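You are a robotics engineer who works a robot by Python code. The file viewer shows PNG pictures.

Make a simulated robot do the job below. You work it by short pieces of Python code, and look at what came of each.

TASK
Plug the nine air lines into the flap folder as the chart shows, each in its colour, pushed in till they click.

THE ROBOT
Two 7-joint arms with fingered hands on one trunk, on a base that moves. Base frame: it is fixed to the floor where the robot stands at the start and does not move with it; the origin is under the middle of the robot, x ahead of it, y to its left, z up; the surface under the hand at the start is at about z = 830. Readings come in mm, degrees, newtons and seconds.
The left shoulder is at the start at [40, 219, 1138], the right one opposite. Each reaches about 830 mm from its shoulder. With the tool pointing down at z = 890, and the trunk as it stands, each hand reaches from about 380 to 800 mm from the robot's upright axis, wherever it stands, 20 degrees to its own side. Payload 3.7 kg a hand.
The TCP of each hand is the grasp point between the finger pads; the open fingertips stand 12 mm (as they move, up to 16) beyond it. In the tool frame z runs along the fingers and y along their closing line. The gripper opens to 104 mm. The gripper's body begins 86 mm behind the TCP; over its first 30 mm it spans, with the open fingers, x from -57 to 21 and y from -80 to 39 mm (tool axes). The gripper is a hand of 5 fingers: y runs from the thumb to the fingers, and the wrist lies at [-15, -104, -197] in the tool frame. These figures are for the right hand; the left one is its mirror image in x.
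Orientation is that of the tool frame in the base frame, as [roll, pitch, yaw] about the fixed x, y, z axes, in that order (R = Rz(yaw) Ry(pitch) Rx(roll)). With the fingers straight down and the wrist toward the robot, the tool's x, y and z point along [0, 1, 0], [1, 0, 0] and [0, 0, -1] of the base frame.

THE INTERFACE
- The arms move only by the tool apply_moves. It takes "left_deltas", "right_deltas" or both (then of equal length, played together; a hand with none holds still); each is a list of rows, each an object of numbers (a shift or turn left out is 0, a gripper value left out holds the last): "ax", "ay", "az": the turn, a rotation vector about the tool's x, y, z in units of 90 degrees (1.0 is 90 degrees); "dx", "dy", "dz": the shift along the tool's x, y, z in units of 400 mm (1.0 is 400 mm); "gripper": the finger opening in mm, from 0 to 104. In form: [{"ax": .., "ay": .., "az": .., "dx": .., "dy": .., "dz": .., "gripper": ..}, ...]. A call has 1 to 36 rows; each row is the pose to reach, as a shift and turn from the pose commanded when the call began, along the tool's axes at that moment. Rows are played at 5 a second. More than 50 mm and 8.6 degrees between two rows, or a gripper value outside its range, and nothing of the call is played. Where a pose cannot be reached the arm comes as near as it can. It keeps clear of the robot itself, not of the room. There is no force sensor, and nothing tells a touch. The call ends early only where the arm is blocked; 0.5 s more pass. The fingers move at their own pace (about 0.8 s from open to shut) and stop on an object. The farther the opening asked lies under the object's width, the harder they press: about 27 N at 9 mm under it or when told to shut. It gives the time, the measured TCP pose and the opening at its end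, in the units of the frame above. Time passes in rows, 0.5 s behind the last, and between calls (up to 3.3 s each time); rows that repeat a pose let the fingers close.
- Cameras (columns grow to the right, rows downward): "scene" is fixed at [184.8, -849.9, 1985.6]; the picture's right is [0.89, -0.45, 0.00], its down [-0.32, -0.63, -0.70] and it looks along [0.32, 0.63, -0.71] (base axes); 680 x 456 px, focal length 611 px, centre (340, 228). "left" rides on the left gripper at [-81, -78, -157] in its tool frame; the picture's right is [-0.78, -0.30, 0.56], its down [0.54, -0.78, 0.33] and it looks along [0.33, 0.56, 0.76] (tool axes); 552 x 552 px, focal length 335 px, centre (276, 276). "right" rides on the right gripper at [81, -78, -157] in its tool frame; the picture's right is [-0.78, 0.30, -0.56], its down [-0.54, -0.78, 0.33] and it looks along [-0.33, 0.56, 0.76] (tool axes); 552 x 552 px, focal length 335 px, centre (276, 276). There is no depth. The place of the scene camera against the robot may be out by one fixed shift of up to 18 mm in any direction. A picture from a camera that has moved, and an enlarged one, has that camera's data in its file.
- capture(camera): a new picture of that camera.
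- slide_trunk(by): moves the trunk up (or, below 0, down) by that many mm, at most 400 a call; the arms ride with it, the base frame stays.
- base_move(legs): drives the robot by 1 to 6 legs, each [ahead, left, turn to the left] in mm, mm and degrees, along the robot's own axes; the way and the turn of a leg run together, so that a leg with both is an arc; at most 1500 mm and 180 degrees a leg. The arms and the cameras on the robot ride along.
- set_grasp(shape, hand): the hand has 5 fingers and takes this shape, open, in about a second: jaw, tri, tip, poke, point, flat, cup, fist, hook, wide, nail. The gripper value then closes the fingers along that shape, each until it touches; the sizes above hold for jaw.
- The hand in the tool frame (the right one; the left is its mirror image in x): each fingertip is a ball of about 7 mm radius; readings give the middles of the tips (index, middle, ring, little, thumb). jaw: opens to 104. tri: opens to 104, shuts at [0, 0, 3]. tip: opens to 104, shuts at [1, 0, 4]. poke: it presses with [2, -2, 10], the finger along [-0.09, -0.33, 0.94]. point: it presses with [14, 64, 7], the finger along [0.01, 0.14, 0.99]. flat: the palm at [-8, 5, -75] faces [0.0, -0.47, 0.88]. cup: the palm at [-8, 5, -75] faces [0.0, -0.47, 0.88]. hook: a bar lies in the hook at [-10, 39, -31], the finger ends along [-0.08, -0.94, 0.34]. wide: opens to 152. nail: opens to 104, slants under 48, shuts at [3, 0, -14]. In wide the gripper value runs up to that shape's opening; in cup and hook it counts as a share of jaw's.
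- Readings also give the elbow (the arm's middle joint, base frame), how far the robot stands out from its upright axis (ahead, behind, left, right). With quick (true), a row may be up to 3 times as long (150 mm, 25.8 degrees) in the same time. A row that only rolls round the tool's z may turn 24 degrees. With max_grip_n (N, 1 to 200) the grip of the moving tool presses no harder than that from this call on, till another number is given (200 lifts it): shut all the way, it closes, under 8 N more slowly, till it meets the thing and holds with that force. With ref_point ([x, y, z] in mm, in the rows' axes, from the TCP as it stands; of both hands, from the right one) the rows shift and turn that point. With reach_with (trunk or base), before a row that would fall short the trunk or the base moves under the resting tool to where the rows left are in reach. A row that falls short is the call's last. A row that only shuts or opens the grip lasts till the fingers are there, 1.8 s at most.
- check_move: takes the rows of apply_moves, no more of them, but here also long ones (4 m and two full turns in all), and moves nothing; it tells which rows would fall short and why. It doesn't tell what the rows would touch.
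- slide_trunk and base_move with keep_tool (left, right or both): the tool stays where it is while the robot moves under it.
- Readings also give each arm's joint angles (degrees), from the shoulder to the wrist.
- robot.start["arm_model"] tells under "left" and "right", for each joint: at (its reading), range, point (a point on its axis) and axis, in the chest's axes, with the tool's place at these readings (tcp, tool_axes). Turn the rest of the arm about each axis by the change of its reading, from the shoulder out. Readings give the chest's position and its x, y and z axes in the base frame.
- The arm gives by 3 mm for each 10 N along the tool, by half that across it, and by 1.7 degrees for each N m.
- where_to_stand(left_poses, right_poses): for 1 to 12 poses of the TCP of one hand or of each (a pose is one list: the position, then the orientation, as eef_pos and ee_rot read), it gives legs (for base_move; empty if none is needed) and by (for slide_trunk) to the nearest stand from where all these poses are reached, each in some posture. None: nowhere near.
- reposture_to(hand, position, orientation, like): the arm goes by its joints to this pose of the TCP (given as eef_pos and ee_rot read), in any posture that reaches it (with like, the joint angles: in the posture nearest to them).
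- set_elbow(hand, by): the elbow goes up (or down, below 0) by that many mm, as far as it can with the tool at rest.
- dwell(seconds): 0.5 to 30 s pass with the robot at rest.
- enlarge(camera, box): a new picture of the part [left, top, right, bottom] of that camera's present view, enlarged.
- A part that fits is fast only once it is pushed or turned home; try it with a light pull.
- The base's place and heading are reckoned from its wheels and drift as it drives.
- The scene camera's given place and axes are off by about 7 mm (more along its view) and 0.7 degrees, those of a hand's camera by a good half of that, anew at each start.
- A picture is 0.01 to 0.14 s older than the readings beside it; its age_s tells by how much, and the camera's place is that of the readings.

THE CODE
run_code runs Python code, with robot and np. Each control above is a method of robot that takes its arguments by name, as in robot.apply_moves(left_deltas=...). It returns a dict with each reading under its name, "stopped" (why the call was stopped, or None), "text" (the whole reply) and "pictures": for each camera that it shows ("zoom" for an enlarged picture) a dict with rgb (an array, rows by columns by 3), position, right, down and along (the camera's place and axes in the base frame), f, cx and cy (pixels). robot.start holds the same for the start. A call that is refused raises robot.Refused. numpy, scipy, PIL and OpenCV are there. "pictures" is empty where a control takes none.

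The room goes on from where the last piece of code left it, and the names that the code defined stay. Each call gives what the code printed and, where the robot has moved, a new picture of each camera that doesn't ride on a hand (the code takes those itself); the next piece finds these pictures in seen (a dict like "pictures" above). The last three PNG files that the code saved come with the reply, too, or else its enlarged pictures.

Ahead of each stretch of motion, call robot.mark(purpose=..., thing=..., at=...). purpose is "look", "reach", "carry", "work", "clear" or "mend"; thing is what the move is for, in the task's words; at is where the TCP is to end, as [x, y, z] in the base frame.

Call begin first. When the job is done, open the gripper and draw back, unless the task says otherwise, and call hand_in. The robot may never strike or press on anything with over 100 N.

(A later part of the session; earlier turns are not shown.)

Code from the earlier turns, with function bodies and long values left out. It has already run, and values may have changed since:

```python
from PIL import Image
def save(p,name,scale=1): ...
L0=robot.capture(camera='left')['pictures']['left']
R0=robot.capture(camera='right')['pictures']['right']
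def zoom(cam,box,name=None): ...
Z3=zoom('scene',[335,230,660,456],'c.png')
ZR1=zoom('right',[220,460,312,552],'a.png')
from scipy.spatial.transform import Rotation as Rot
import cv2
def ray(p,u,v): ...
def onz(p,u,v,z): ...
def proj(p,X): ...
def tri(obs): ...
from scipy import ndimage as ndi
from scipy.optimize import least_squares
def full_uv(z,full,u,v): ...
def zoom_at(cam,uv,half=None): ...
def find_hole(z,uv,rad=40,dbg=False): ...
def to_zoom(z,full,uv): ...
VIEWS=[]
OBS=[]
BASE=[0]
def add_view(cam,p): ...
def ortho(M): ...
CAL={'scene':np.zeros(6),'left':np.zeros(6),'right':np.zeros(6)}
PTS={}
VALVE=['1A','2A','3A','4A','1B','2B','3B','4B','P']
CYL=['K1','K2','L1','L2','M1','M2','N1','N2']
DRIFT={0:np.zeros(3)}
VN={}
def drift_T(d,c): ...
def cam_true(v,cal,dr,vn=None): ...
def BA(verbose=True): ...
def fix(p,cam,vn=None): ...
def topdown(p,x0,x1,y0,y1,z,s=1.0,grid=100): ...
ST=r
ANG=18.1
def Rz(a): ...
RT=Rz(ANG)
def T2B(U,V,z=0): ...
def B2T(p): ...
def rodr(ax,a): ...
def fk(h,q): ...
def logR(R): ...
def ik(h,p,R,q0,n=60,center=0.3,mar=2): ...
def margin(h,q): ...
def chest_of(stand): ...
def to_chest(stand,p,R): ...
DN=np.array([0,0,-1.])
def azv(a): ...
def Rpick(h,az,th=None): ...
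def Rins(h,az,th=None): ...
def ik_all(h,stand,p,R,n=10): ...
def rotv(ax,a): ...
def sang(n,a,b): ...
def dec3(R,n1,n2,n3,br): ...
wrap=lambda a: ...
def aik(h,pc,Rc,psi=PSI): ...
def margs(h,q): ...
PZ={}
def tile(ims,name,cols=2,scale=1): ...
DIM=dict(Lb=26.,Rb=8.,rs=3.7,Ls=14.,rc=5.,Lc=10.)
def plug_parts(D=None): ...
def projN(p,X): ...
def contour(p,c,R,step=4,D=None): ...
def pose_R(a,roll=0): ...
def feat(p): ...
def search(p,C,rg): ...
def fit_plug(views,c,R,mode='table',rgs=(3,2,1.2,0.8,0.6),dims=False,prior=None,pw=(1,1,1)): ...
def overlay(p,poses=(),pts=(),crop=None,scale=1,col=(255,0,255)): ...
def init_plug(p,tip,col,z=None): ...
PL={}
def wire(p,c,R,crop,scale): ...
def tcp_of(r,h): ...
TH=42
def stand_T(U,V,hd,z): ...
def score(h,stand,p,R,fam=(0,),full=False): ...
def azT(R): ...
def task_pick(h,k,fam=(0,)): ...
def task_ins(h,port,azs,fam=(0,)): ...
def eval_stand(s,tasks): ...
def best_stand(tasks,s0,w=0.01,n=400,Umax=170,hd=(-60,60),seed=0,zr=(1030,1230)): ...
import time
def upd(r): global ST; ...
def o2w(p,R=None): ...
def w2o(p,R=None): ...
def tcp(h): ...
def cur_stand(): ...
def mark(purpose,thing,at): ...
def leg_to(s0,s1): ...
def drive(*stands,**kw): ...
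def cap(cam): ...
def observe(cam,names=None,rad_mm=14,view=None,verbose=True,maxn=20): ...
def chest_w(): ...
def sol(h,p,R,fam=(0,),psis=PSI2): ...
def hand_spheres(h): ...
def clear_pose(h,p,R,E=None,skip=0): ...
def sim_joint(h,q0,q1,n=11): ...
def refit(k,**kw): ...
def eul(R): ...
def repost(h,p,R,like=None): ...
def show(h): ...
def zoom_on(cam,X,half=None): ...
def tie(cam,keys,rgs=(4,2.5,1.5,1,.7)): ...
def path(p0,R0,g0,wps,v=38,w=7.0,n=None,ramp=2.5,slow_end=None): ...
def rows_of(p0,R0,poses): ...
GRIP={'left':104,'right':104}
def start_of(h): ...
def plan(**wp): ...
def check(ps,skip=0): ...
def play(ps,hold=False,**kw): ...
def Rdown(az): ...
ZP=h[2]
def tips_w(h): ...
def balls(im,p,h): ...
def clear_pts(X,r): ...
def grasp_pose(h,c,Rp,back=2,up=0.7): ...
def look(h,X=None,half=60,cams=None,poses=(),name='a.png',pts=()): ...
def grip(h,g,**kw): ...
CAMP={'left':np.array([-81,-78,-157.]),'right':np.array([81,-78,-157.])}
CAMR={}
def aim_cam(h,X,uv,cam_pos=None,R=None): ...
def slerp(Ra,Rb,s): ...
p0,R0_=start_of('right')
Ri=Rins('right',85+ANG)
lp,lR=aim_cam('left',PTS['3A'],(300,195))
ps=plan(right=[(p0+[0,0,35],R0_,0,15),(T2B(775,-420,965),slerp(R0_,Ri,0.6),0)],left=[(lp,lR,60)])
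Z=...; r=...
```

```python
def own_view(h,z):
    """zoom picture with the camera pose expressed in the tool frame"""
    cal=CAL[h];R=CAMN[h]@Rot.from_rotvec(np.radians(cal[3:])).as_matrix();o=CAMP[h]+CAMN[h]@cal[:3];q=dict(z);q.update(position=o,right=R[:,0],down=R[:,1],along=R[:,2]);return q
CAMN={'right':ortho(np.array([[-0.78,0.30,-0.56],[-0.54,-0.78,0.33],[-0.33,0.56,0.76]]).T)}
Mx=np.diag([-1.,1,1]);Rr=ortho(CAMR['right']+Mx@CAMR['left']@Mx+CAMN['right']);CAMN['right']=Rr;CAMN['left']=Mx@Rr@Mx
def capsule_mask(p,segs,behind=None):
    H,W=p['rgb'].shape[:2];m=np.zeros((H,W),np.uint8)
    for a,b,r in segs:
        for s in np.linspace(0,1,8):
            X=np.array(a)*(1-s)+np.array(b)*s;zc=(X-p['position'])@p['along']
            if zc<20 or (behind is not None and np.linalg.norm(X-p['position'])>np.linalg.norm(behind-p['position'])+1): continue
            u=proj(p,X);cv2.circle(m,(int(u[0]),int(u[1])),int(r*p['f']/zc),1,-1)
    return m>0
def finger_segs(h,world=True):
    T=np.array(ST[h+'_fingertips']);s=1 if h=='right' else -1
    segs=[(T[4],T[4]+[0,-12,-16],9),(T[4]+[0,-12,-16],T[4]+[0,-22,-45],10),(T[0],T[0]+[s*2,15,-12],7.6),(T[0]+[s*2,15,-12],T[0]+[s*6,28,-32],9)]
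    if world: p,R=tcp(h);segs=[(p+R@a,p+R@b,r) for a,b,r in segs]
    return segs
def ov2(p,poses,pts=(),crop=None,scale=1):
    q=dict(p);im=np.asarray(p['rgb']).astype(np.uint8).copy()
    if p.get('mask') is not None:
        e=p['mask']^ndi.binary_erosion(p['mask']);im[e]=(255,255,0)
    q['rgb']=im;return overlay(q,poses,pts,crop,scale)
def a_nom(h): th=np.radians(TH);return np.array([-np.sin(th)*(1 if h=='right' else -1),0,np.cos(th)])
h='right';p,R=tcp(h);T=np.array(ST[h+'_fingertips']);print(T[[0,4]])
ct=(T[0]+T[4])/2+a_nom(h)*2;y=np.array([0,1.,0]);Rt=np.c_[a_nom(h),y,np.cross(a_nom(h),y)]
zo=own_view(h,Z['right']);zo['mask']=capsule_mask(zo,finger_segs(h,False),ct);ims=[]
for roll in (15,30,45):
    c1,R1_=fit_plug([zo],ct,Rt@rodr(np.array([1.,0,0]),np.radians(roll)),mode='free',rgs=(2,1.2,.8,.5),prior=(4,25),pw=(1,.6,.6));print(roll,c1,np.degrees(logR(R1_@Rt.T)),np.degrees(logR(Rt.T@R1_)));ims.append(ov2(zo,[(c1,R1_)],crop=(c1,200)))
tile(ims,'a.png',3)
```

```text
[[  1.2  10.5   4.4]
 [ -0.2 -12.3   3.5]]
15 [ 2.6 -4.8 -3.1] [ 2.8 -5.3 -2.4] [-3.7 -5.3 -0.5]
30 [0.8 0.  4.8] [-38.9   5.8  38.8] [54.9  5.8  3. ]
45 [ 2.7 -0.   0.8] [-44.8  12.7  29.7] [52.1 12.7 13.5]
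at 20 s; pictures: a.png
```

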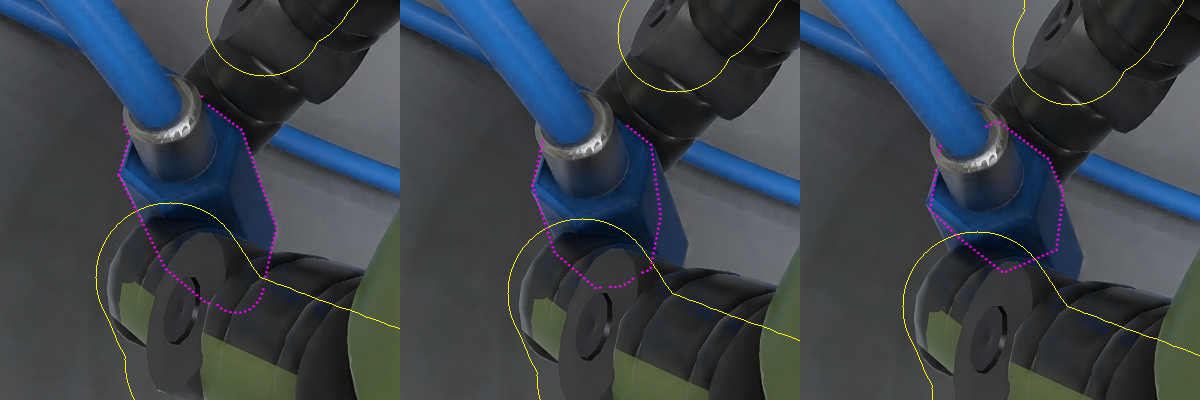

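```python
def model_edges(o,step):
    """o: camera in plug frame. returns points, tangents, weights"""
    D=DIM;hb=D['Lb']/2;P=[];Tn=[];Wt=[]
    def seg(a,b,w,m=0.8):
        L=np.linalg.norm(b-a);n=max(1,int((L-2*m)/step))
        for s in (m+(np.arange(n)+.5)/n*(L-2*m))/L: P.append(a+(b-a)*s);Tn.append((b-a)/L);Wt.append(w)
    an=np.arange(6)*np.pi/3;V=np.c_[np.zeros(6),np.cos(an),np.sin(an)]*D['Rb'];Nf=np.c_[np.zeros(6),np.cos(an+np.pi/6),np.sin(an+np.pi/6)];ex=np.array([1.,0,0])
    vis=Nf@o>D['Rb']*0.866;fv=o[0]>hb;rv=o[0]<-hb
    for i in range(6):
        j=(i+1)%6
        if vis[i] or vis[i-1]: seg(V[i]-ex*(hb-.5),V[i]+ex*hb,1 if vis[i]!=vis[i-1] else .4)
        if vis[i] or fv: seg(V[i]+ex*hb,V[j]+ex*hb,1 if vis[i]!=fv else .4,.5)
        if vis[i] or rv: seg(V[i]*.97-ex*(hb-.3),V[j]*.97-ex*(hb-.3),1 if vis[i]!=rv else .3,.5)
    rho=np.hypot(o[1],o[2]);ph=np.arctan2(o[2],o[1])
    def circ(x,r,a0,a1,w):
        n=max(2,int(abs(a1-a0)*r/step))
        for a in a0+(np.arange(n)+.5)/n*(a1-a0): P.append(np.array([x,r*np.cos(a),r*np.sin(a)]));Tn.append(np.array([0,-np.sin(a),np.cos(a)]));Wt.append(w)
    for r,x0,x1 in ((D['rs'],hb,hb+D['Ls']-1.5),(D['rc'],-hb-D['Lc']+.5,-hb)):
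        al=np.arccos(min(1,r/rho))
        for s in (1,-1): u=np.array([0,np.cos(ph+s*al),np.sin(ph+s*al)])*r;seg(u+ex*x0,u+ex*x1,.7,.3)
    if rv: circ(-hb,D['rc'],ph-1.4,ph+1.4,.6);circ(-hb-D['Lc']+.3,D['rc']-.1,ph+1.6,ph+4.7,.5)
    if fv: circ(hb,D['rs'],ph-1.4,ph+1.4,.6)
    el=abs(o[0]-hb-D['Ls'])/np.linalg.norm(o-ex*(hb+D['Ls']));rr=1.8;ce=np.sqrt(1-el**2)
    a0=ph+(np.pi if o[0]>hb+D['Ls'] else 0)
    for da in np.linspace(-1.1,1.1,7):
        u=np.array([0,np.cos(a0+da),np.sin(a0+da)]);n=u*el+ex*ce*np.cos(da);n/=np.linalg.norm(n)
        P.append(ex*(hb+D['Ls']-rr)+u*(D['rs']-rr)+n*rr);Tn.append(np.cross(n,o/np.linalg.norm(o)));Wt.append(.5)
    P=np.array(P);Tn=np.array(Tn);Wt=np.array(Wt)
    d=o-P;d/=np.linalg.norm(d,axis=1)[:,None];S=P[:,None]+d[:,None]*np.arange(1,50,1.)[None,:,None];rad=np.hypot(S[...,1],S[...,2]);x=S[...,0]
    occ=((np.abs(x)<hb-.3)&((S@Nf.T).max(-1)<D['Rb']*.866-.25))|((x>hb)&(x<hb+D['Ls']-1)&(rad<D['rs']-.2))|((x<-hb)&(x>-hb-D['Lc'])&(rad<D['rc']-.2))|((x<-hb-D['Lc'])&(x>-hb-40)&(rad<3.4))
    k=~occ.any(1);return P[k],Tn[k],Wt[k]
def edge_data(p,c,R,rg):
    ppm=p['f']/((c-p['position'])@p['along']);P,Tn,Wt=model_edges(R.T@(p['position']-c),max(0.6,2.5/ppm))
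    uv=projN(p,P@R.T+c);t=projN(p,(P+Tn*.1)@R.T+c)-uv;t/=np.linalg.norm(t,axis=1)[:,None]+1e-9;n=np.c_[t[:,1],-t[:,0]]
    C=np.c_[np.zeros((len(P),4)),uv,n];d,w=search(p,C,max(2,rg*ppm));return P,uv,n,d,w*Wt,ppm
def fit2(views,c,R,rgs=(2.5,1.5,1,.7,.5),prior=(6,15,60),slack=0.25,mode='free'):
    c=np.array(c,float);c0=c.copy();a0=R[:,0].copy();nv=len(views);off=np.zeros((nv,3))
    def app(x):
        if mode=='table': return c+np.array([x[0],x[1],0]),Rz(x[5])@R
        return c+x[:3],R@Rot.from_rotvec(np.radians(x[3:6])).as_matrix()
    for rg in rgs:
        data=[edge_data(p,c+off[i],R,rg) for i,p in enumerate(views)]
        def res(x):
            cc,RR=app(x);r=[]
            for i,(p,(P,uv,n,d,w,ppm)) in enumerate(zip(views,data)):
                of=off[i]+x[6+3*i:9+3*i];r.append(w*(np.sum((projN(p,P@RR.T+cc+of)-uv)*n,1)-d)/ppm)
            r=np.concatenate(r);fs=max(.15,rg*.3);r=fs*np.sign(r)*np.sqrt(np.log1p((r/fs)**2))
            sl=np.array([p.get('slack',slack) for p in views])
            return np.r_[r,x*.004,.5*(cc-c0)/prior[0],.5*np.degrees(RR[:,0]-a0)/prior[1],.5*((off+x[6:].reshape(-1,3))/sl[:,None]).ravel()]
        s=least_squares(res,np.zeros(6+3*nv),max_nfev=10);c,R=app(s.x);off=off+s.x[6:].reshape(-1,3)
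    sc=[]
    for i,p in enumerate(views):
        P,uv,n,d,w,ppm=edge_data(p,c+off[i],R,.5);sc.append(float(np.sum(w*np.exp(-.5*(d/max(.7,.2*ppm))**2))*max(0.6,2.5/ppm)))
    return c,R,sc,off
def multi_fit(views,c,R,rolls=(0,15,30,45),shifts=((0,0,0),),**kw):
    best=None
    for sh in shifts:
      for roll in rolls:
        f=fit2(views,c+R@np.array(sh,float),R@rodr(np.array([1.,0,0]),np.radians(roll)),**kw)
        if best is None or sum(f[2])>sum(best[2]): best=f
    return best
def draw(p,c,R,hw_mm=30,size=440,pts=()):
    ppm=p['f']/((c-p['position'])@p['along']);hw=hw_mm*ppm;u=proj(p,c+R[:,0]*4);s=size/(2*hw);o=u-hw
    M=np.array([[s,0,-(o[0]-.5)*s-.5],[0,s,-(o[1]-.5)*s-.5]]);im=cv2.warpAffine(np.asarray(p['rgb']).astype(np.uint8),M,(size,size),flags=cv2.INTER_CUBIC)
    im=np.ascontiguousarray((255*(im/255.)**p.get('gamma',0.8)).astype(np.uint8))
    P,_,_=model_edges(R.T@(p['position']-c),1.2);uv=projN(p,P@R.T+c);H,W=p['rgb'].shape[:2]
    for q in uv:
        if p.get('mask') is not None and p['mask'][int(np.clip(q[1],0,H-1)),int(np.clip(q[0],0,W-1))]: continue
        q=(q-o)*s-.5;cv2.circle(im,(int(q[0]*16),int(q[1]*16)),13,(255,0,255),-1,cv2.LINE_AA,4)
    for X in pts: q=(proj(p,X)-o)*s-.5;cv2.drawMarker(im,(int(round(q[0])),int(round(q[1]))),(0,255,0),cv2.MARKER_CROSS,9,1)
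    return im
def to_tool(z,h):
    p,R=tcp(h);q=dict(z);q.update(position=R.T@(z['position']-p),right=R.T@z['right'],down=R.T@z['down'],along=R.T@z['along']);return q
zl=to_tool(Z['left'],'right');zl['slack']=1.5;zl['mask']=capsule_mask(zl,finger_segs(h,False),ct)
t0=time.time();c1,R1_,sc,off=multi_fit([zo,zl],ct,Rt,shifts=((0,0,0),(-2,0,-2),(-2,0,2)));print(time.time()-t0,c1,R1_[:,0].round(3).tolist(),np.degrees(logR(Rt.T@R1_)),sc,off)
tile([draw(zo,c1+off[0],R1_),draw(zl,c1+off[1],R1_)],'a.png')
```

```text
3.1356143951416016 [-0.1 -2.2  1.9] [-0.744, -0.014, 0.668] [57.5 -6.   2.4] [47.903646525257926, 55.05291761987432] [[-0.   0.  -0.1]
 [ 0.7 -0.7  2. ]]
at 20 s; pictures: a.png
```

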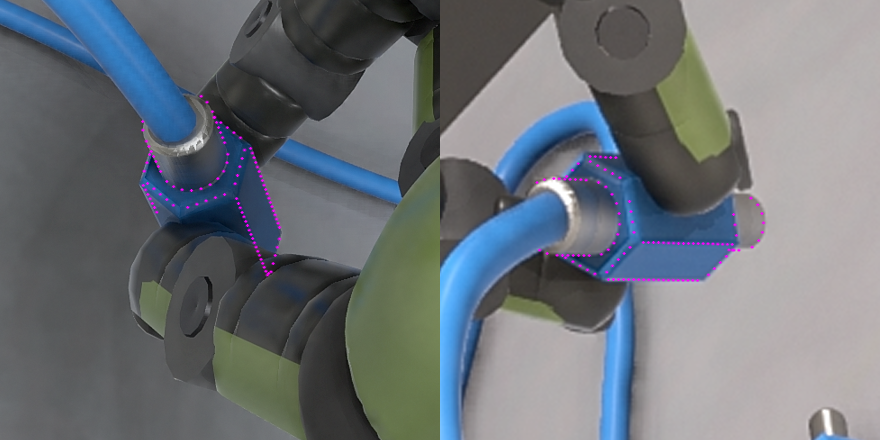

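```python
HELD={'right':(c1,R1_)}
TIPL=DIM['Lb']/2+DIM['Ls']
def ins_pose(h,port,az,gap):
    """tool pose with the held plug upright, its tip 'gap' above the port's face; az = table azimuth the fingers point to"""
    c,Rp=HELD[h];a=Rp[:,0];hz=np.array([0,0,1.])-a*a[2];hz/=np.linalg.norm(hz);t=azv(az+ANG)
    R=np.c_[DN,t,np.cross(DN,t)]@np.c_[a,hz,np.cross(a,hz)].T
    return PTS[port]+[0,0,gap]-R@(c+a*TIPL),R
ph,Rh=ins_pose('right','3A',70,15)
ps=plan(right=[(ph+T2B(5,-60,45),slerp(tcp('right')[1],Rh,.85),0),(ph,Rh,0,22)])
r=check(ps)
def locate(cam,names=None,add=True):
    n0=len(OBS);full=observe(cam,names,verbose=False,rad_mm=8);ob=OBS[n0:]
    if cam=='scene' or not ob: return None
    vi=ob[0][0];v=VIEWS[vi];P=np.array([PTS[o[1]] for o in ob]);uv=np.array([o[2] for o in ob])
    def res(x):
        o,R=cam_true(v,CAL[cam],DRIFT[v['base']],x);q=(P-o)@R
        return np.r_[((np.c_[276+v['f']*q[:,0]/q[:,2],276+v['f']*q[:,1]/q[:,2]]-uv)/.08).ravel(),x/np.array([1.2,1.2,1.2,.2,.2,.2])]
    s=least_squares(res,np.zeros(6),loss='soft_l1',f_scale=2);VN[vi]=s.x
    print(cam,'sees',[o[1] for o in ob],'corr',s.x.round(2).tolist(),'maxres px',round(np.abs(s.fun[:-6]).max()*.08,2));return s.x
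def measure(h,port,cams=None,multi=False,name='a.png',hw=32,**kw):
    p,R=tcp(h);c,Rp=p+R@HELD[h][0],R@HELD[h][1];views=[];cams=cams or [h,'left' if h=='right' else 'right']
    for cam in cams:
        vn=locate(cam) if cam!='scene' else None
        full=cap(cam);pf=fix(full,cam,vn);X=c+Rp[:,0]*6;zc=(X-pf['position'])@pf['along'];half=max(46,int(30*335/zc)) if cam!='scene' else None
        z=zoom_at(cam,proj(pf,X),half);z['base']=BASE[0];z=fix(z,cam,vn);z['slack']=.15 if (vn is not None or cam=='scene') else 1.2;z['mask']=capsule_mask(z,finger_segs(h),c);views.append(z)
    f=multi_fit(views,c,Rp,**{**dict(rolls=(0,),shifts=((0,0,0),(0,1.5,0),(0,-1.5,0),(0,0,1.5),(0,0,-1.5))),**(dict(rolls=(0,15,30,45)) if multi else {}),**kw})
    c,Rp,sc,off=f;tip=c+Rp[:,0]*TIPL;old=HELD[h];HELD[h]=(R.T@(c-p),R.T@Rp)
    tilt=np.degrees(B2T(Rp[:,0])[:2])
    print('tip-port (U,V,z)',B2T(tip-PTS[port]).round(2).tolist(),'tilt',tilt.round(1),'score',np.round(sc),'in hand',HELD[h][0],'theta',round(np.degrees(np.arctan2(abs(HELD[h][1][0,0]),HELD[h][1][2,0])),1),'ay',round(np.degrees(HELD[h][1][1,0]),1),'off',np.abs(off).max().round(1))
    tile([draw(z,c+o,Rp,hw,pts=[PTS[port]]) for z,o in zip(views,off)],name,len(views));global LASTV;LASTV=views
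    return tip,Rp
if 'every row' in r['text']:
    r=play(ps);tile([cap('right')['rgb'],cap('left')['rgb']],'b.png');tip,Rp=measure('right','3A')
```

```text
right 12 rows; min clearance {'table': 87, 'board': 34, 'chart': 117, 'wall': 249}
every row is in reach
right fingertips at the last pose, as now bent (base frame): [[740.0, 44.0, 922.0], [726.0, -9.0, 956.0], [723.0, -25.0, 949.0], [722.0, -36.0, 943.0], [718.0, 43.0, 922.0]]
right t 22.2 tcp [ 707.1 -189.5  924. ] gap 8.7 q [ 34.  12. -34. 106.   9. -72.  85.] elbow [ 397.7 -498.1  888.2] chest z 1137.4
   err [-1.3  0.9 -1.1] [-0.3 -0.3  0.2]
right sees ['1A', '2A', '1B', '2B', '3B', 'P'] corr [0.1, 0.39, -2.33, -0.02, 0.19, 0.01] maxres px 0.11
left sees ['1A', '2A', '3A', '1B', '2B', '3B', '4B', 'P', 'K1', 'L1', 'M1', 'M2', 'N1', 'N2', 'AIR'] corr [-0.12, -0.18, -0.12, 0.03, 0.09, 0.14] maxres px 0.07
tip-port (U,V,z) [0.4, -0.71, 8.99] tilt [-0.8 -5. ] score [46. 48.] in hand [-2.9 -0.6  6.3] theta 52.8 ay -0.2 off 0.0
at 24 s; pictures: scene, b.png, a.png
```

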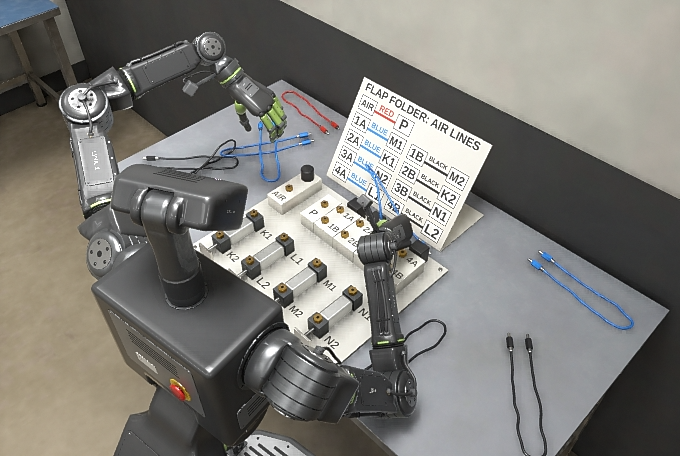

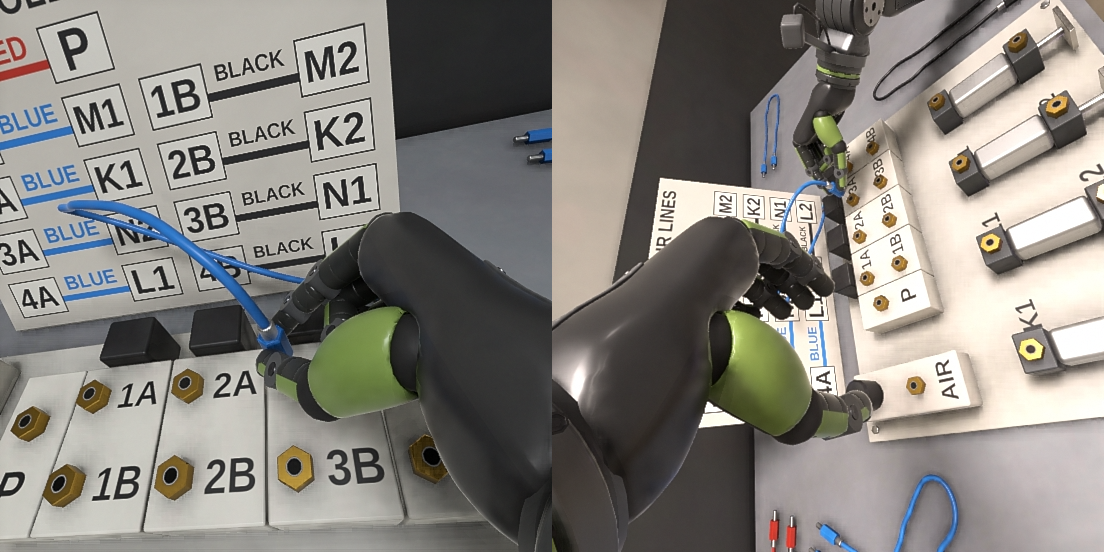

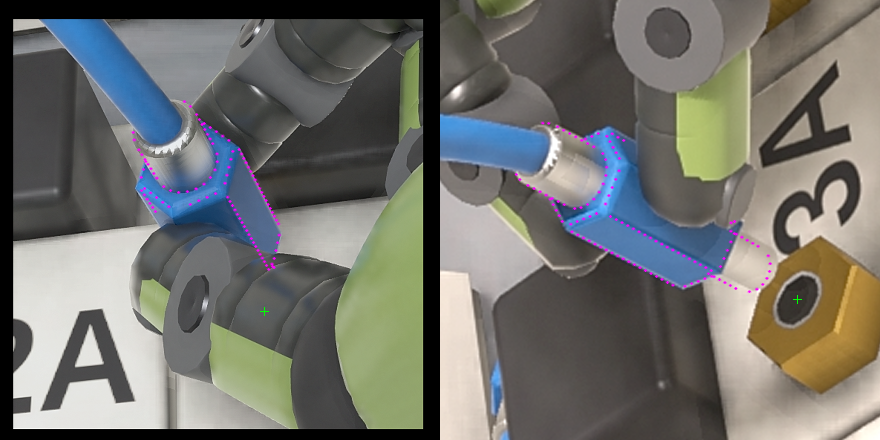

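```python
import re,inspect
VSIG=np.array([.9,.9,.9,.12,.12,.12])
def BA(verbose=True,nfev=12):
    names=sorted({o[1] for o in OBS})
    for n in names:
        if n not in PTS:
            v,_,uv,_=[o for o in OBS if o[1]==n][0];v=VIEWS[v];o,R=cam_true(v,CAL[v['cam']],DRIFT[v['base']])
            d=R@np.array([(uv[0]-v['cx'])/v['f'],(uv[1]-v['cy'])/v['f'],1]);PTS[n]=o+d*(ZP-o[2])/d[2]
    hv=sorted({o[0] for o in OBS if VIEWS[o[0]]['cam']!='scene'});bs=sorted(b for b in DRIFT if b>0)
    x0=np.concatenate([CAL['scene'],CAL['left'],CAL['right'],[PTS['1A'][2],PTS['K1'][2],ZP]]+[PTS[n] for n in names]+[DRIFT[b] for b in bs]+[VN.get(i,np.zeros(6)) for i in hv])
    ni={n:i for i,n in enumerate(names)};kb=21+3*len(names);kv=kb+3*len(bs);byv={}
    for o in OBS: byv.setdefault(o[0],[]).append(o)
    byv={i:(np.array([ni[o[1]] for o in l]),np.array([o[2] for o in l]),np.array([o[3] for o in l])) for i,l in byv.items()}
    ci={'scene':0,'left':6,'right':12}
    def vres(x,i):
        idx,uv,sg=byv[i];v=VIEWS[i];k=ci[v['cam']];P=x[21:kb].reshape(-1,3)
        dr=x[kb+3*bs.index(v['base']):][:3] if v['base']>0 else np.zeros(3);vn=x[kv+6*hv.index(i):][:6] if i in hv else None
        o,R=cam_true(v,x[k:k+6],dr,vn);q=(P[idx]-o)@R
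        return ((np.c_[v['cx']+v['f']*q[:,0]/q[:,2],v['cy']+v['f']*q[:,1]/q[:,2]]-uv)/sg[:,None]).ravel()
    n=len(x0);A=[];b=[]
    def pr(cols,co,val,sg): r=np.zeros(n);r[cols]=np.array(co)/sg;A.append(r);b.append(val/sg)
    for j,sg in enumerate([12,12,14,.5,.5,.5]+[2.5,2.5,3.5,.3,.3,.3]*2): pr([j],[1],0,sg)
    for nm,i in ni.items():
        if nm in VALVE+CYL+['AIR']: pr([23+3*i,18],[1,-1],0,.05)
        elif nm[0]=='t': pr([23+3*i,20],[1,-1],0,.4)
    pr([19,18],[1,-1],0,.1);pr([20],[1],830,10)
    for j in range(len(bs)):
        for k,sg in enumerate([20,20,2.]): pr([kb+3*j+k],[1],0,sg)
    for j in range(len(hv)):
        for k in range(6): pr([kv+6*j+k],[1],0,VSIG[k])
    A=np.array(A);b=np.array(b);x=x0
    for it in range(nfev):
        Js=[A];rs=[A@x-b]
        for i in byv:
            v=VIEWS[i];r=vres(x,i);J=np.zeros((len(r),n));cols=list(range(ci[v['cam']],ci[v['cam']]+6))
            if v['base']>0: cols+=list(range(kb+3*bs.index(v['base']),kb+3*bs.index(v['base'])+3))
            if i in hv: cols+=list(range(kv+6*hv.index(i),kv+6*hv.index(i)+6))
            for j in cols: y=x.copy();y[j]+=1e-3;J[:,j]=(vres(y,i)-r)/1e-3
            idx=byv[i][0]
            for k in range(3):
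                y=x.copy();y[21+k:kb:3]+=1e-3;J[np.arange(len(r)),21+3*np.repeat(idx,2)+k]=(vres(y,i)-r)/1e-3
            w=1/np.sqrt(1+(r/3)**2);Js.append(J*w[:,None]);rs.append(r*w)
        J=np.vstack(Js);r=np.concatenate(rs);H=J.T@J;dx=-np.linalg.solve(H+1e-9*np.eye(n),J.T@r);x=x+dx
        if np.abs(dx).max()<.01: break
    for c,k in ci.items(): CAL[c]=x[k:k+6].copy()
    for nm,i in ni.items(): PTS[nm]=x[21+3*i:24+3*i].copy()
    for j,bb in enumerate(bs): DRIFT[bb]=x[kb+3*j:kb+3*j+3].copy()
    for j,i in enumerate(hv): VN[i]=x[kv+6*j:kv+6*j+6].copy()
    globals()['ZP']=x[20]
    if verbose:
        print('BA cost',round(r@r,1),'n',len(r)-n,'h',x[18:21],{c:CAL[c].round(2).tolist() for c in CAL},'drift',DRIFT[BASE[0]].round(2).tolist(),'last vn',[VN[i].round(1).tolist() for i in hv[-2:]],'maxres',round(max(np.abs(vres(x,i)).max() for i in byv),1))
    return x[18:21]
BA()
zoom('scene',[370,170,520,290],'b.png');zoom('left',[190,60,330,300],'c.png')
tv=[(fix(ZR1,'right'),PL['KA1']),(fix(ZR1,'right'),PL['KA2'])]+[(fix(PZ[k[:2]],'scene'),PL[k]) for k in ['KB1','KB2','BA1','BA2','BB1']]
tv=[(p,fit2([p],np.r_[c[:2],ZP],R,mode='table',rgs=(4,2.5,1.5,1,.6))[:2]) for p,(c,R) in tv]
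for key,vals in [('Rb',(7.1,7.3,7.5,7.7)),('Lb',(25,25.5,26,26.5)),('rs',(3.3,3.5,3.7,3.9)),('Ls',(13,13.5,14,14.5)),('rc',(4.3,4.5,4.7,5)),('Lc',(9,9.5,10,10.5))]:
    sc=[]
    for v in vals: DIM[key]=v;sc.append(sum(fit2([p],c,R,mode='table',rgs=(.8,.5))[2][0] for p,(c,R) in tv))
    DIM[key]=vals[int(np.argmax(sc))];print(key,np.round(sc))
```

```text
BA cost 22.3 n 137 h [882.9 882.9 828.3] {'scene': [-12.82, 2.06, -11.48, -0.48, -0.24, -0.16], 'left': [0.29, -1.31, -2.25, 0.29, 0.2, -0.07], 'right': [-2.26, -1.2, 1.29, -0.16, 0.06, 0.34]} drift [1.52, 1.61, -0.2] last vn [[0.1, 0.3, -1.0, -0.0, 0.1, -0.0], [0.2, -0.2, -0.3, -0.0, 0.0, 0.1]] maxres 0.8
Rb [438. 462. 536. 630.]
Lb [597. 624. 646. 620.]
rs [625. 646. 626. 596.]
Ls [641. 646. 656. 653.]
rc [627. 656. 648. 601.]
Lc [650. 653. 656. 657.]
at 24 s; pictures: b.png, c.png
```

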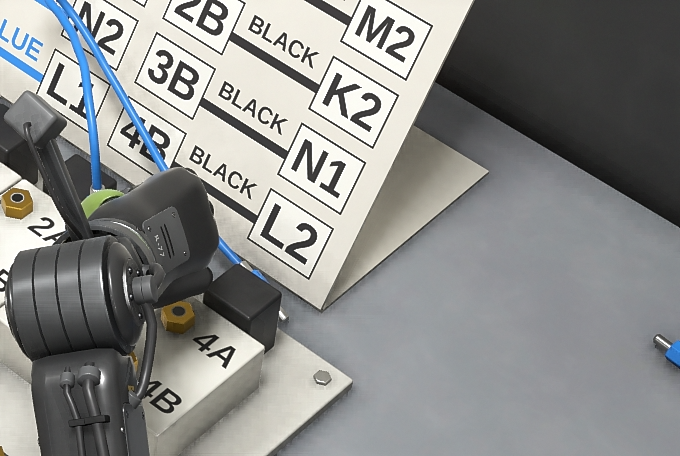

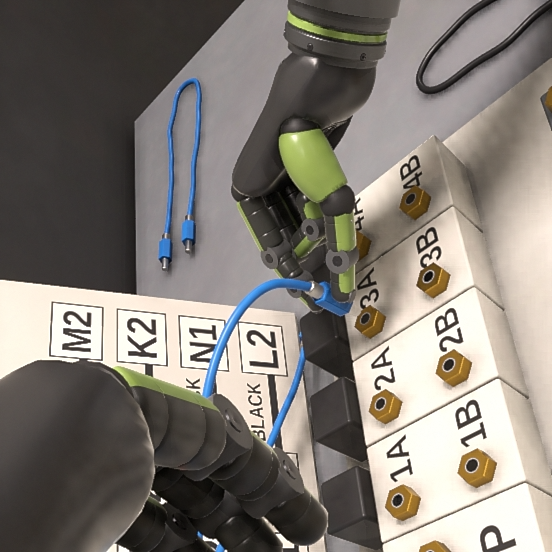

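```python
for key,vals in [('Rb',(7.6,7.7,7.8,7.9,8.0)),('Lb',(25.8,26,26.2))]:
    sc=[]
    for v in vals: DIM[key]=v;sc.append(sum(fit2([p],c,R,mode='table',rgs=(.8,.5))[2][0] for p,(c,R) in tv))
    DIM[key]=vals[int(np.argmax(sc))];print(key,np.round(sc))
DIM.update(Ls=14.,Lc=10.,rc=4.6);TIPL=DIM['Lb']/2+DIM['Ls'];print(DIM)
Z3f=fix(Z3,'scene')
pts=[(68,284),(100,262),(130,240),(152,222),(163,208),(185,195),(205,183),(225,184),(235,198),(231,214),(210,236),(175,253),(158,272),(125,292),(93,313)]
P=np.array([onz(Z3f,u,v,ZP-3) for u,v in pts]);print('hose length',np.linalg.norm(np.diff(P,axis=0),axis=1).sum())
def Rplug(h,az,pitch,th=None):
    """plug points to table azimuth az, pitched down by pitch"""
    R=Rpick(h,az+ANG,th);ax=np.cross(azv(az+ANG),DN);return rodr(ax,np.radians(pitch))@R
stn=stand_T(*cur_stand())
for pos in [(600,-330,1300),(520,-330,1300),(620,-330,1380),(560,-400,1250)]:
    print(pos,[(az,pi,int(score('right',stn,T2B(*pos),Rplug('right',az,pi)))) for az in (-110,-80,-50,-20) for pi in (0,30,60,90)])
tip,Rp=measure('right','3A')
```

```text
Rb [634. 657. 649. 610. 544.]
Lb [652. 657. 652.]
{'Lb': 26, 'Rb': 7.7, 'rs': 3.5, 'Ls': 14.0, 'rc': 4.6, 'Lc': 10.0}
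hose length 481.5561078797054
(600, -330, 1300) [(-110, 0, -24), (-110, 30, -8), (-110, 60, 17), (-110, 90, 16), (-80, 0, -9), (-80, 30, 10), (-80, 60, 4), (-80, 90, 31), (-50, 0, 14), (-50, 30, 24), (-50, 60, 6), (-50, 90, 27), (-20, 0, 15), (-20, 30, 11), (-20, 60, 22), (-20, 90, 10)]
(520, -330, 1300) [(-110, 0, -35), (-110, 30, -17), (-110, 60, 1), (-110, 90, 19), (-80, 0, -21), (-80, 30, 1), (-80, 60, 9), (-80, 90, 29), (-50, 0, 0), (-50, 30, 3), (-50, 60, 12), (-50, 90, 31), (-20, 0, 10), (-20, 30, 9), (-20, 60, 8), (-20, 90, 16)]
(620, -330, 1380) [(-110, 0, -99), (-110, 30, -8), (-110, 60, 12), (-110, 90, 8), (-80, 0, -5), (-80, 30, 7), (-80, 60, 22), (-80, 90, 13), (-50, 0, 15), (-50, 30, 20), (-50, 60, 23), (-50, 90, 21), (-20, 0, 22), (-20, 30, 23), (-20, 60, -99), (-20, 90, -99)]
(560, -400, 1250) [(-110, 0, -26), (-110, 30, -5), (-110, 60, 14), (-110, 90, 20), (-80, 0, -10), (-80, 30, 7), (-80, 60, 21), (-80, 90, 34), (-50, 0, 9), (-50, 30, 16), (-50, 60, 22), (-50, 90, 29), (-20, 0, 19), (-20, 30, 21), (-20, 60, 17), (-20, 90, 13)]
right sees ['1A', '2A', '1B', '2B', '3B', 'P'] corr [-0.27, -0.0, -0.64, -0.04, -0.0, -0.02] maxres px 0.05
left sees ['1A', '2A', '3A', '1B', '2B', '3B', '4B', 'P', 'K1', 'L1', 'M1', 'M2', 'N1', 'N2', 'AIR'] corr [0.22, -0.2, -0.27, -0.0, 0.05, 0.09] maxres px 0.03
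tip-port (U,V,z) [-0.3, -0.72, 8.36] tilt [-1.7 -4.8] score [41. 71.] in hand [-3.1 -0.8  5.3] theta 52.9 ay -1.1 off 0.0
at 24 s; pictures: a.png
```

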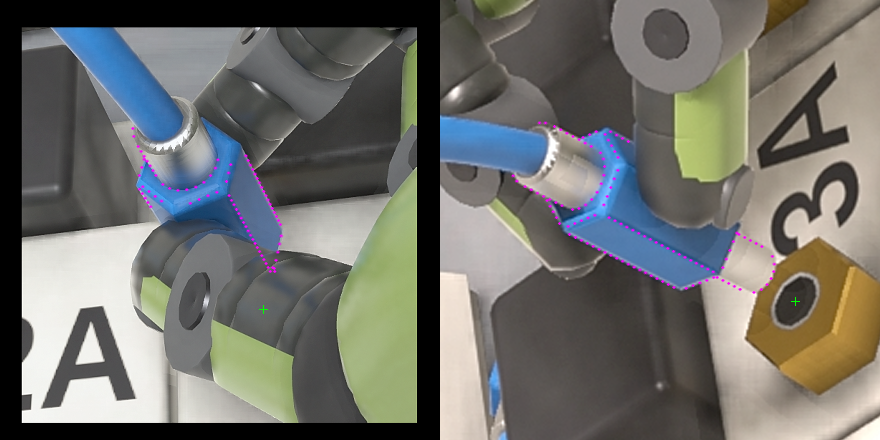

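```python
def reproj(z,box,size=480):
    l,t,r_,b=box;s=z['f']/R0['f'];k=(r_-l)*s/size
    M=np.array([[k,0,(l-276)*s+z['cx']],[0,k,(t-276)*s+z['cy']]]);return cv2.warpAffine(np.asarray(z['rgb']).astype(np.uint8),M,(size,size),flags=cv2.INTER_CUBIC|cv2.WARP_INVERSE_MAP)
box=(240,300,310,370);zn=zoom('right',[229,289,321,381]);A=reproj(Z['right'],box);B=reproj(zn,box)
tile([A,B,(A.astype(int)+B)//2],'a.png',3,0.9)
zs=zoom('scene',[335,140,465,275],'b.png')
```

```text
at 24 s; pictures: a.png, b.png
```

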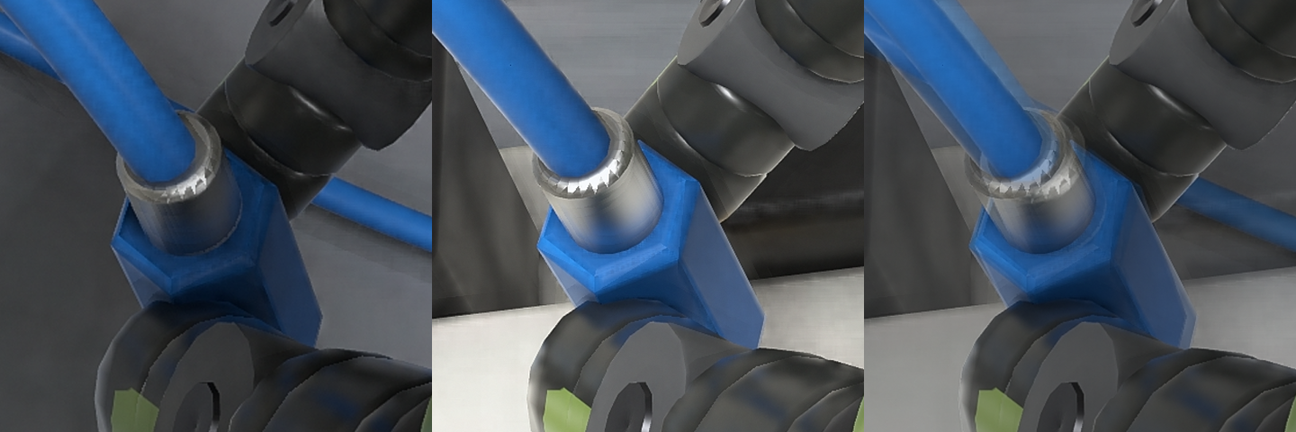

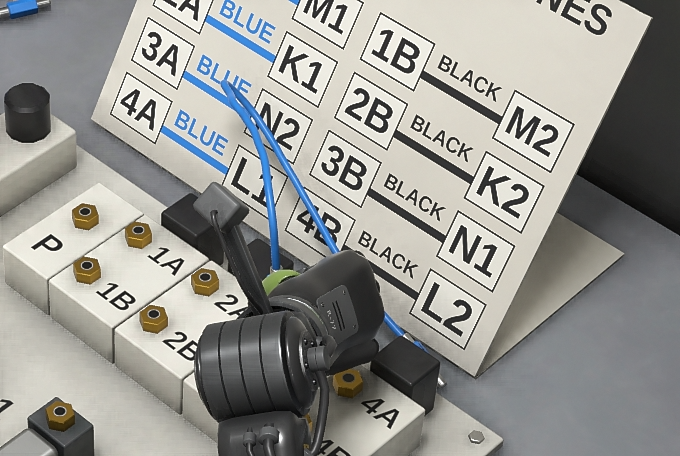

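```python
mark('look','blue air line plug in the pinch',tcp('right')[0])
r=upd(robot.dwell(seconds=1.5));print(r['time'],r['right_finger_gap'],r['right_fingertips'])
zn2=zoom('right',[229,289,321,381]);A=reproj(zn,box);B=reproj(zn2,box)
tile([A,B,np.clip(128+2*(A.astype(int)-B),0,255)],'a.png',3,0.9)
```

```text
25.8 8.7 [[1.2, 10.5, 4.4], [-9.3, -2.7, -58.2], [-25.1, -4.1, -65.4], [-36.9, -6.4, -69.2], [-0.2, -12.3, 3.5]]
at 26 s; pictures: scene, a.png
```

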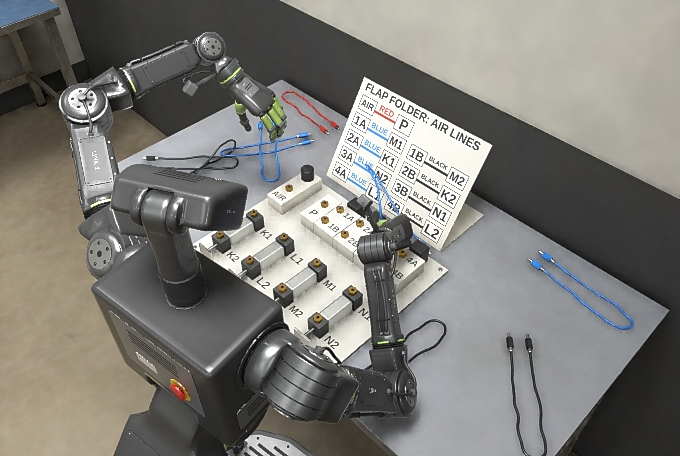

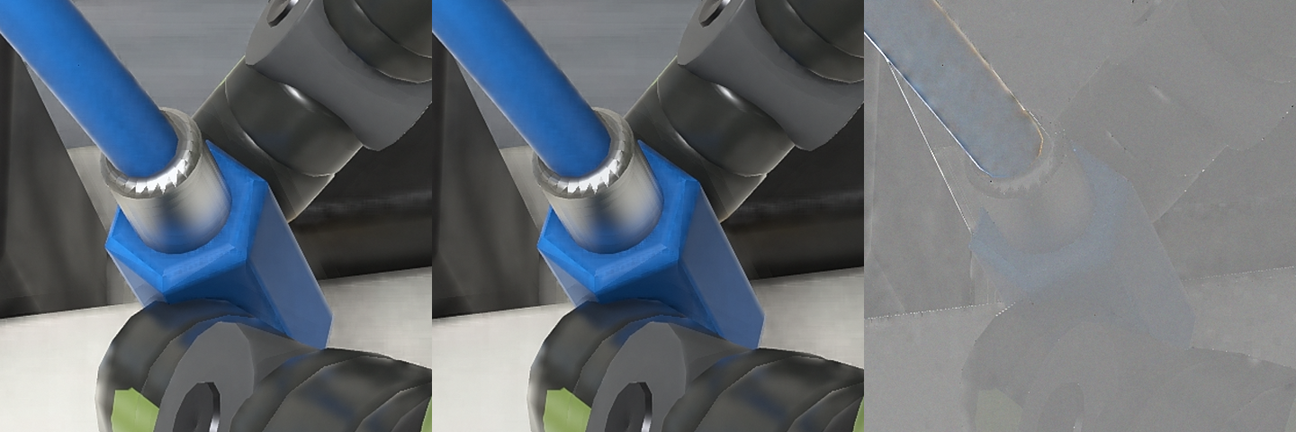

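```python
NS=24;LH=482.;SL=LH/NS
def rest_shape(side):
    k=np.zeros((NS+1,3));m=NS//2
    for j,a in zip(range(m-2,m+3),(14,46,60,46,14)): k[j,2]=np.radians(a)*side
    return k
def rod_fk(c,R,th):
    """c,R: plug 1 (x = tip direction, z = up as it lay). frames: x along the hose"""
    F=R@Rz(180);p=c-R[:,0]*23;P=[p];Fs=[];Rl=Rot.from_rotvec(th).as_matrix()
    for i in range(NS+1):
        F=F@Rl[i];Fs.append(F);p=p+F[:,0]*(SL if i<NS else 23);P.append(p)
    P.append(p+F[:,0]*27);return np.array(P),np.array(Fs)
def ground(P):
    T=P@RT;U,V=T[:,0],T[:,1];z=np.where((U>341)&(U<1052)&(V>-788)&(V<600),ZP-6.4,0)
    z=np.where((U>364)&(U<782)&(V>-349)&(V<170),ZP+2,z);z=np.where((U>622)&(U<768)&(V>-307)&(V<32),ZP+47,z)
    for v in (103,-16.5,-136,-255): z=np.where((U>410)&(U<552)&(abs(V-v)<20),ZP+45,z)
    return z+3.5
def rod(c,R,side,k,mp,th=None,end=None,tip=None,floor=True,n=150):
    th0=rest_shape(side);th=th0.copy() if th is None else th.copy();K=np.tile(np.array([.7,1,1])*k/SL,NS+1);K[:3]*=2;K[-3:]*=2
    w=np.r_[np.full(NS+1,SL),mp,0];tri_=np.tril(np.ones((NS+3,NS+1)),-1)
    for it in range(n):
        P,F=rod_fk(c,R,th);d=P[:,None,:]-P[None,:NS+1,:]
        J=np.cross(F.transpose(0,2,1)[None],d[:,:,None,:])*tri_[:,:,None,None];J=J.reshape(NS+3,-1,3).transpose(0,2,1)
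        g=K*(th-th0).ravel()+w@J[:,2];H=np.diag(K*1.6+2e4);cons=[]
        if floor:
            pen=ground(P)-P[:,2]
            for i in np.nonzero(pen>0)[0]: g-=30*min(pen[i],15)*J[i,2];H=H+60*np.outer(J[i,2],J[i,2])
        if tip is not None: cons.append((J[-1],P[-1]-tip,30))
        if end is not None:
            cons+=[(J[-2],P[-2]-end[0],60),(J[-1],P[-1]-end[0]-end[1]*27,600)]
        for Jc,e,kk in cons:
            e=e*min(1,40/(np.linalg.norm(e)+1e-9));g+=kk*Jc.T@e;H=H+kk*Jc.T@Jc
        dx=-np.linalg.solve(H,g);mx=np.abs(dx).max();dx*=min(1,.08/mx)
        th=(Rot.from_rotvec(th)*Rot.from_rotvec(dx.reshape(-1,3))).as_rotvec()
        if mx<3e-4: break
    P,F=rod_fk(c,R,th);return P,th
def held_w(h):
    p,R=tcp(h);c,Rp=HELD[h];return p+R@c,R@Rp
def lay_frame(h,p,R):
    c,Rp=HELD[h];a=Rp[:,0];y=np.array([0,1.,0])*(1 if h=='right' else -1);y=y-a*(a@y);y/=np.linalg.norm(y);return p+R@c,R@np.c_[a,y,np.cross(a,y)]
zsf=fix(zs,'scene');rf=fix(cap('right'),'right');lf=fix(cap('left'),'left')
apex,e=tri([(zsf,227,83),(rf,60,208)]);print('apex',B2T(apex),e)
tip2=onz(zsf,443,383,ZP-3);print('tip2',B2T(tip2))
c,Rl=lay_frame('right',*tcp('right'))
for k in (2e6,4e6,8e6,16e6):
    for mp in (150,400):
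        P,th=rod(c,Rl,-1,k,mp,tip=tip2,floor=False);print(k,mp,'apex',B2T(P[NS//2]),'q',B2T(P[NS//4]),B2T(P[3*NS//4]),'dir2',B2T((P[-1]-P[-2])/27).round(2).tolist())
```

```text
apex [806.  -44.4 971.8] [1.6, 1.6]
tip2 [ 795.2 -284.   825.3]
2000000.0 150 apex [803.8 -15.  907.9] q [ 761.6 -103.1  971.2] [ 799.6 -120.   858.4] dir2 [-0.01, -0.99, -0.12]
2000000.0 400 apex [819.3 -15.9 917.3] q [ 761.7 -102.4  971. ] [ 822.2 -113.3  853.1] dir2 [-0.2, -0.96, -0.18]
4000000.0 150 apex [ 887.2 -123.  1039. ] q [ 779.5 -159.  1025.2] [ 841.9 -181.7  949.7] dir2 [-0.24, -0.62, -0.74]
4000000.0 400 apex [ 887.8 -106.8 1018.4] q [ 782.4 -152.2 1018. ] [ 842.4 -171.3  933. ] dir2 [-0.25, -0.7, -0.67]
8000000.0 150 apex [ 851.7 -227.2 1104.6] q [ 758.9 -197.5 1045.8] [ 822.3 -240.7  993.3] dir2 [-0.13, -0.26, -0.96]
8000000.0 400 apex [ 859.8 -226.6 1095.4] q [ 762.8 -197.6 1043.2] [ 826.4 -239.9  985.1] dir2 [-0.15, -0.27, -0.95]
16000000.0 150 apex [ 825.1 -233.1 1126.5] q [ 747.1 -198.6 1051.9] [ 808.4 -243.7 1012.7] dir2 [-0.06, -0.21, -0.98]
16000000.0 400 apex [ 831.7 -236.6 1120. ] q [ 750.  -200.1 1050.2] [ 811.6 -245.4 1006.4] dir2 [-0.08, -0.2, -0.98]
at 26 s; pictures: none, as the robot has not moved
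```

```python
KH=2.6e6
import matplotlib
matplotlib.use('Agg')
import matplotlib.pyplot as plt
P,thc=rod(c,Rl,-1,KH,250,tip=tip2,floor=False);print('now apex',B2T(P[NS//2]),'torque',(thc[0]*2*KH/SL/1e3))
fig,ax=plt.subplots(1,2,figsize=(10,5))
for mp in (150,400):
  for pitch in (-20,10,40,70,90):
    a=Rz(ANG-86);Rl2=a@rodr(np.array([0,1.,0]),np.radians(pitch));c0=T2B(600,-330,1300)
    P,th=rod(c0,Rl2,-1,KH,mp,floor=False,n=300);T=(P-c0)@RT;print(mp,pitch,'plug2',T[-2],'dir',((T[-1]-T[-2])/27).round(2).tolist(),'lowest',T[:,2].min().round(),'torque',(th[0]*2*KH/SL/1e3))
    ax[0].plot(T[:,1],T[:,2],'-' if mp==150 else '--');ax[1].plot(T[:,0],T[:,2],'-' if mp==150 else '--')
for a in ax: a.set_aspect('equal');a.grid()
plt.savefig('a.png',dpi=70)
```

```text
Traceback (most recent call last):
  File "code36", line 3, in <module>
    import matplotlib
ModuleNotFoundError: No module named 'matplotlib'
at 26 s; pictures: none, as the robot has not moved
```

```python
KH=2.6e6
P,thc=rod(c,Rl,-1,KH,250,tip=tip2,floor=False);print('now apex',B2T(P[NS//2]),'torque',(thc[0]*2*KH/SL/1e3))
im=np.full((500,900,3),255,np.uint8);cols=[(255,0,0),(0,160,0),(0,0,255),(200,0,200),(0,0,0)]
for mp in (150,400):
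  for pitch,col in zip((-20,10,40,70,90),cols):
    a=Rz(ANG-86);Rl2=a@rodr(np.array([0,1.,0]),np.radians(pitch));c0=T2B(600,-330,1300)
    P,th=rod(c0,Rl2,-1,KH,mp,floor=False,n=300);T=(P-c0)@RT;print(mp,pitch,'plug2',T[-2],'dir',((T[-1]-T[-2])/27).round(2).tolist(),'lowest',T[:,2].min().round(),'torque',(th[0]*2*KH/SL/1e3))
    for j,x0 in ((1,150),(0,600)): cv2.polylines(im,[np.c_[x0+T[:,j],100-T[:,2]].astype(np.int32)],False,col,1 if mp==150 else 2)
Image.fromarray(im).save('a.png')
```

```text
now apex [841.  -33.4 944.5] torque [  7.5  47.1 -26.8]
150 -20 plug2 [-173.6  -83.4 -344.6] dir [-0.47, -0.63, -0.63] lowest -362.0 torque [14.4 48.5  4.2]
150 10 plug2 [ -18.3   26.2 -371.4] dir [0.02, -0.4, -0.91] lowest -396.0 torque [10.1 59.6 -1.4]
150 40 plug2 [ 238.5  202.6 -200.6] dir [0.84, 0.15, -0.53] lowest -215.0 torque [ 1.4 63.4 -2.5]
150 70 plug2 [ 222.2   94.2 -192.1] dir [0.7, -0.23, -0.68] lowest -210.0 torque [  6.2  66.7 -15.4]
150 90 plug2 [  71.2  160.9 -193.5] dir [-0.29, 0.56, -0.78] lowest -215.0 torque [  1.1  -4.8 -67. ]
400 -20 plug2 [-232.  -136.7 -313.1] dir [-0.67, -0.64, -0.37] lowest -323.0 torque [11.8 61.4  4.2]
400 10 plug2 [-186.5  -19.8 -365.8] dir [-0.56, -0.4, -0.73] lowest -385.0 torque [12.7 75.3 -1.1]
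400 40 plug2 [ 134.5  166.6 -340.1] dir [0.47, 0.15, -0.87] lowest -364.0 torque [ 2.4 83.1 -2.5]
400 70 plug2 [  84.8  105.5 -328.6] dir [0.24, -0.06, -0.97] lowest -355.0 torque [  8.3  87.5 -18.2]
400 90 plug2 [ 120.  -181.2 -249.4] dir [0.02, -0.65, -0.76] lowest -270.0 torque [ -1.6   7.2 -87.9]
at 26 s; pictures: a.png
```

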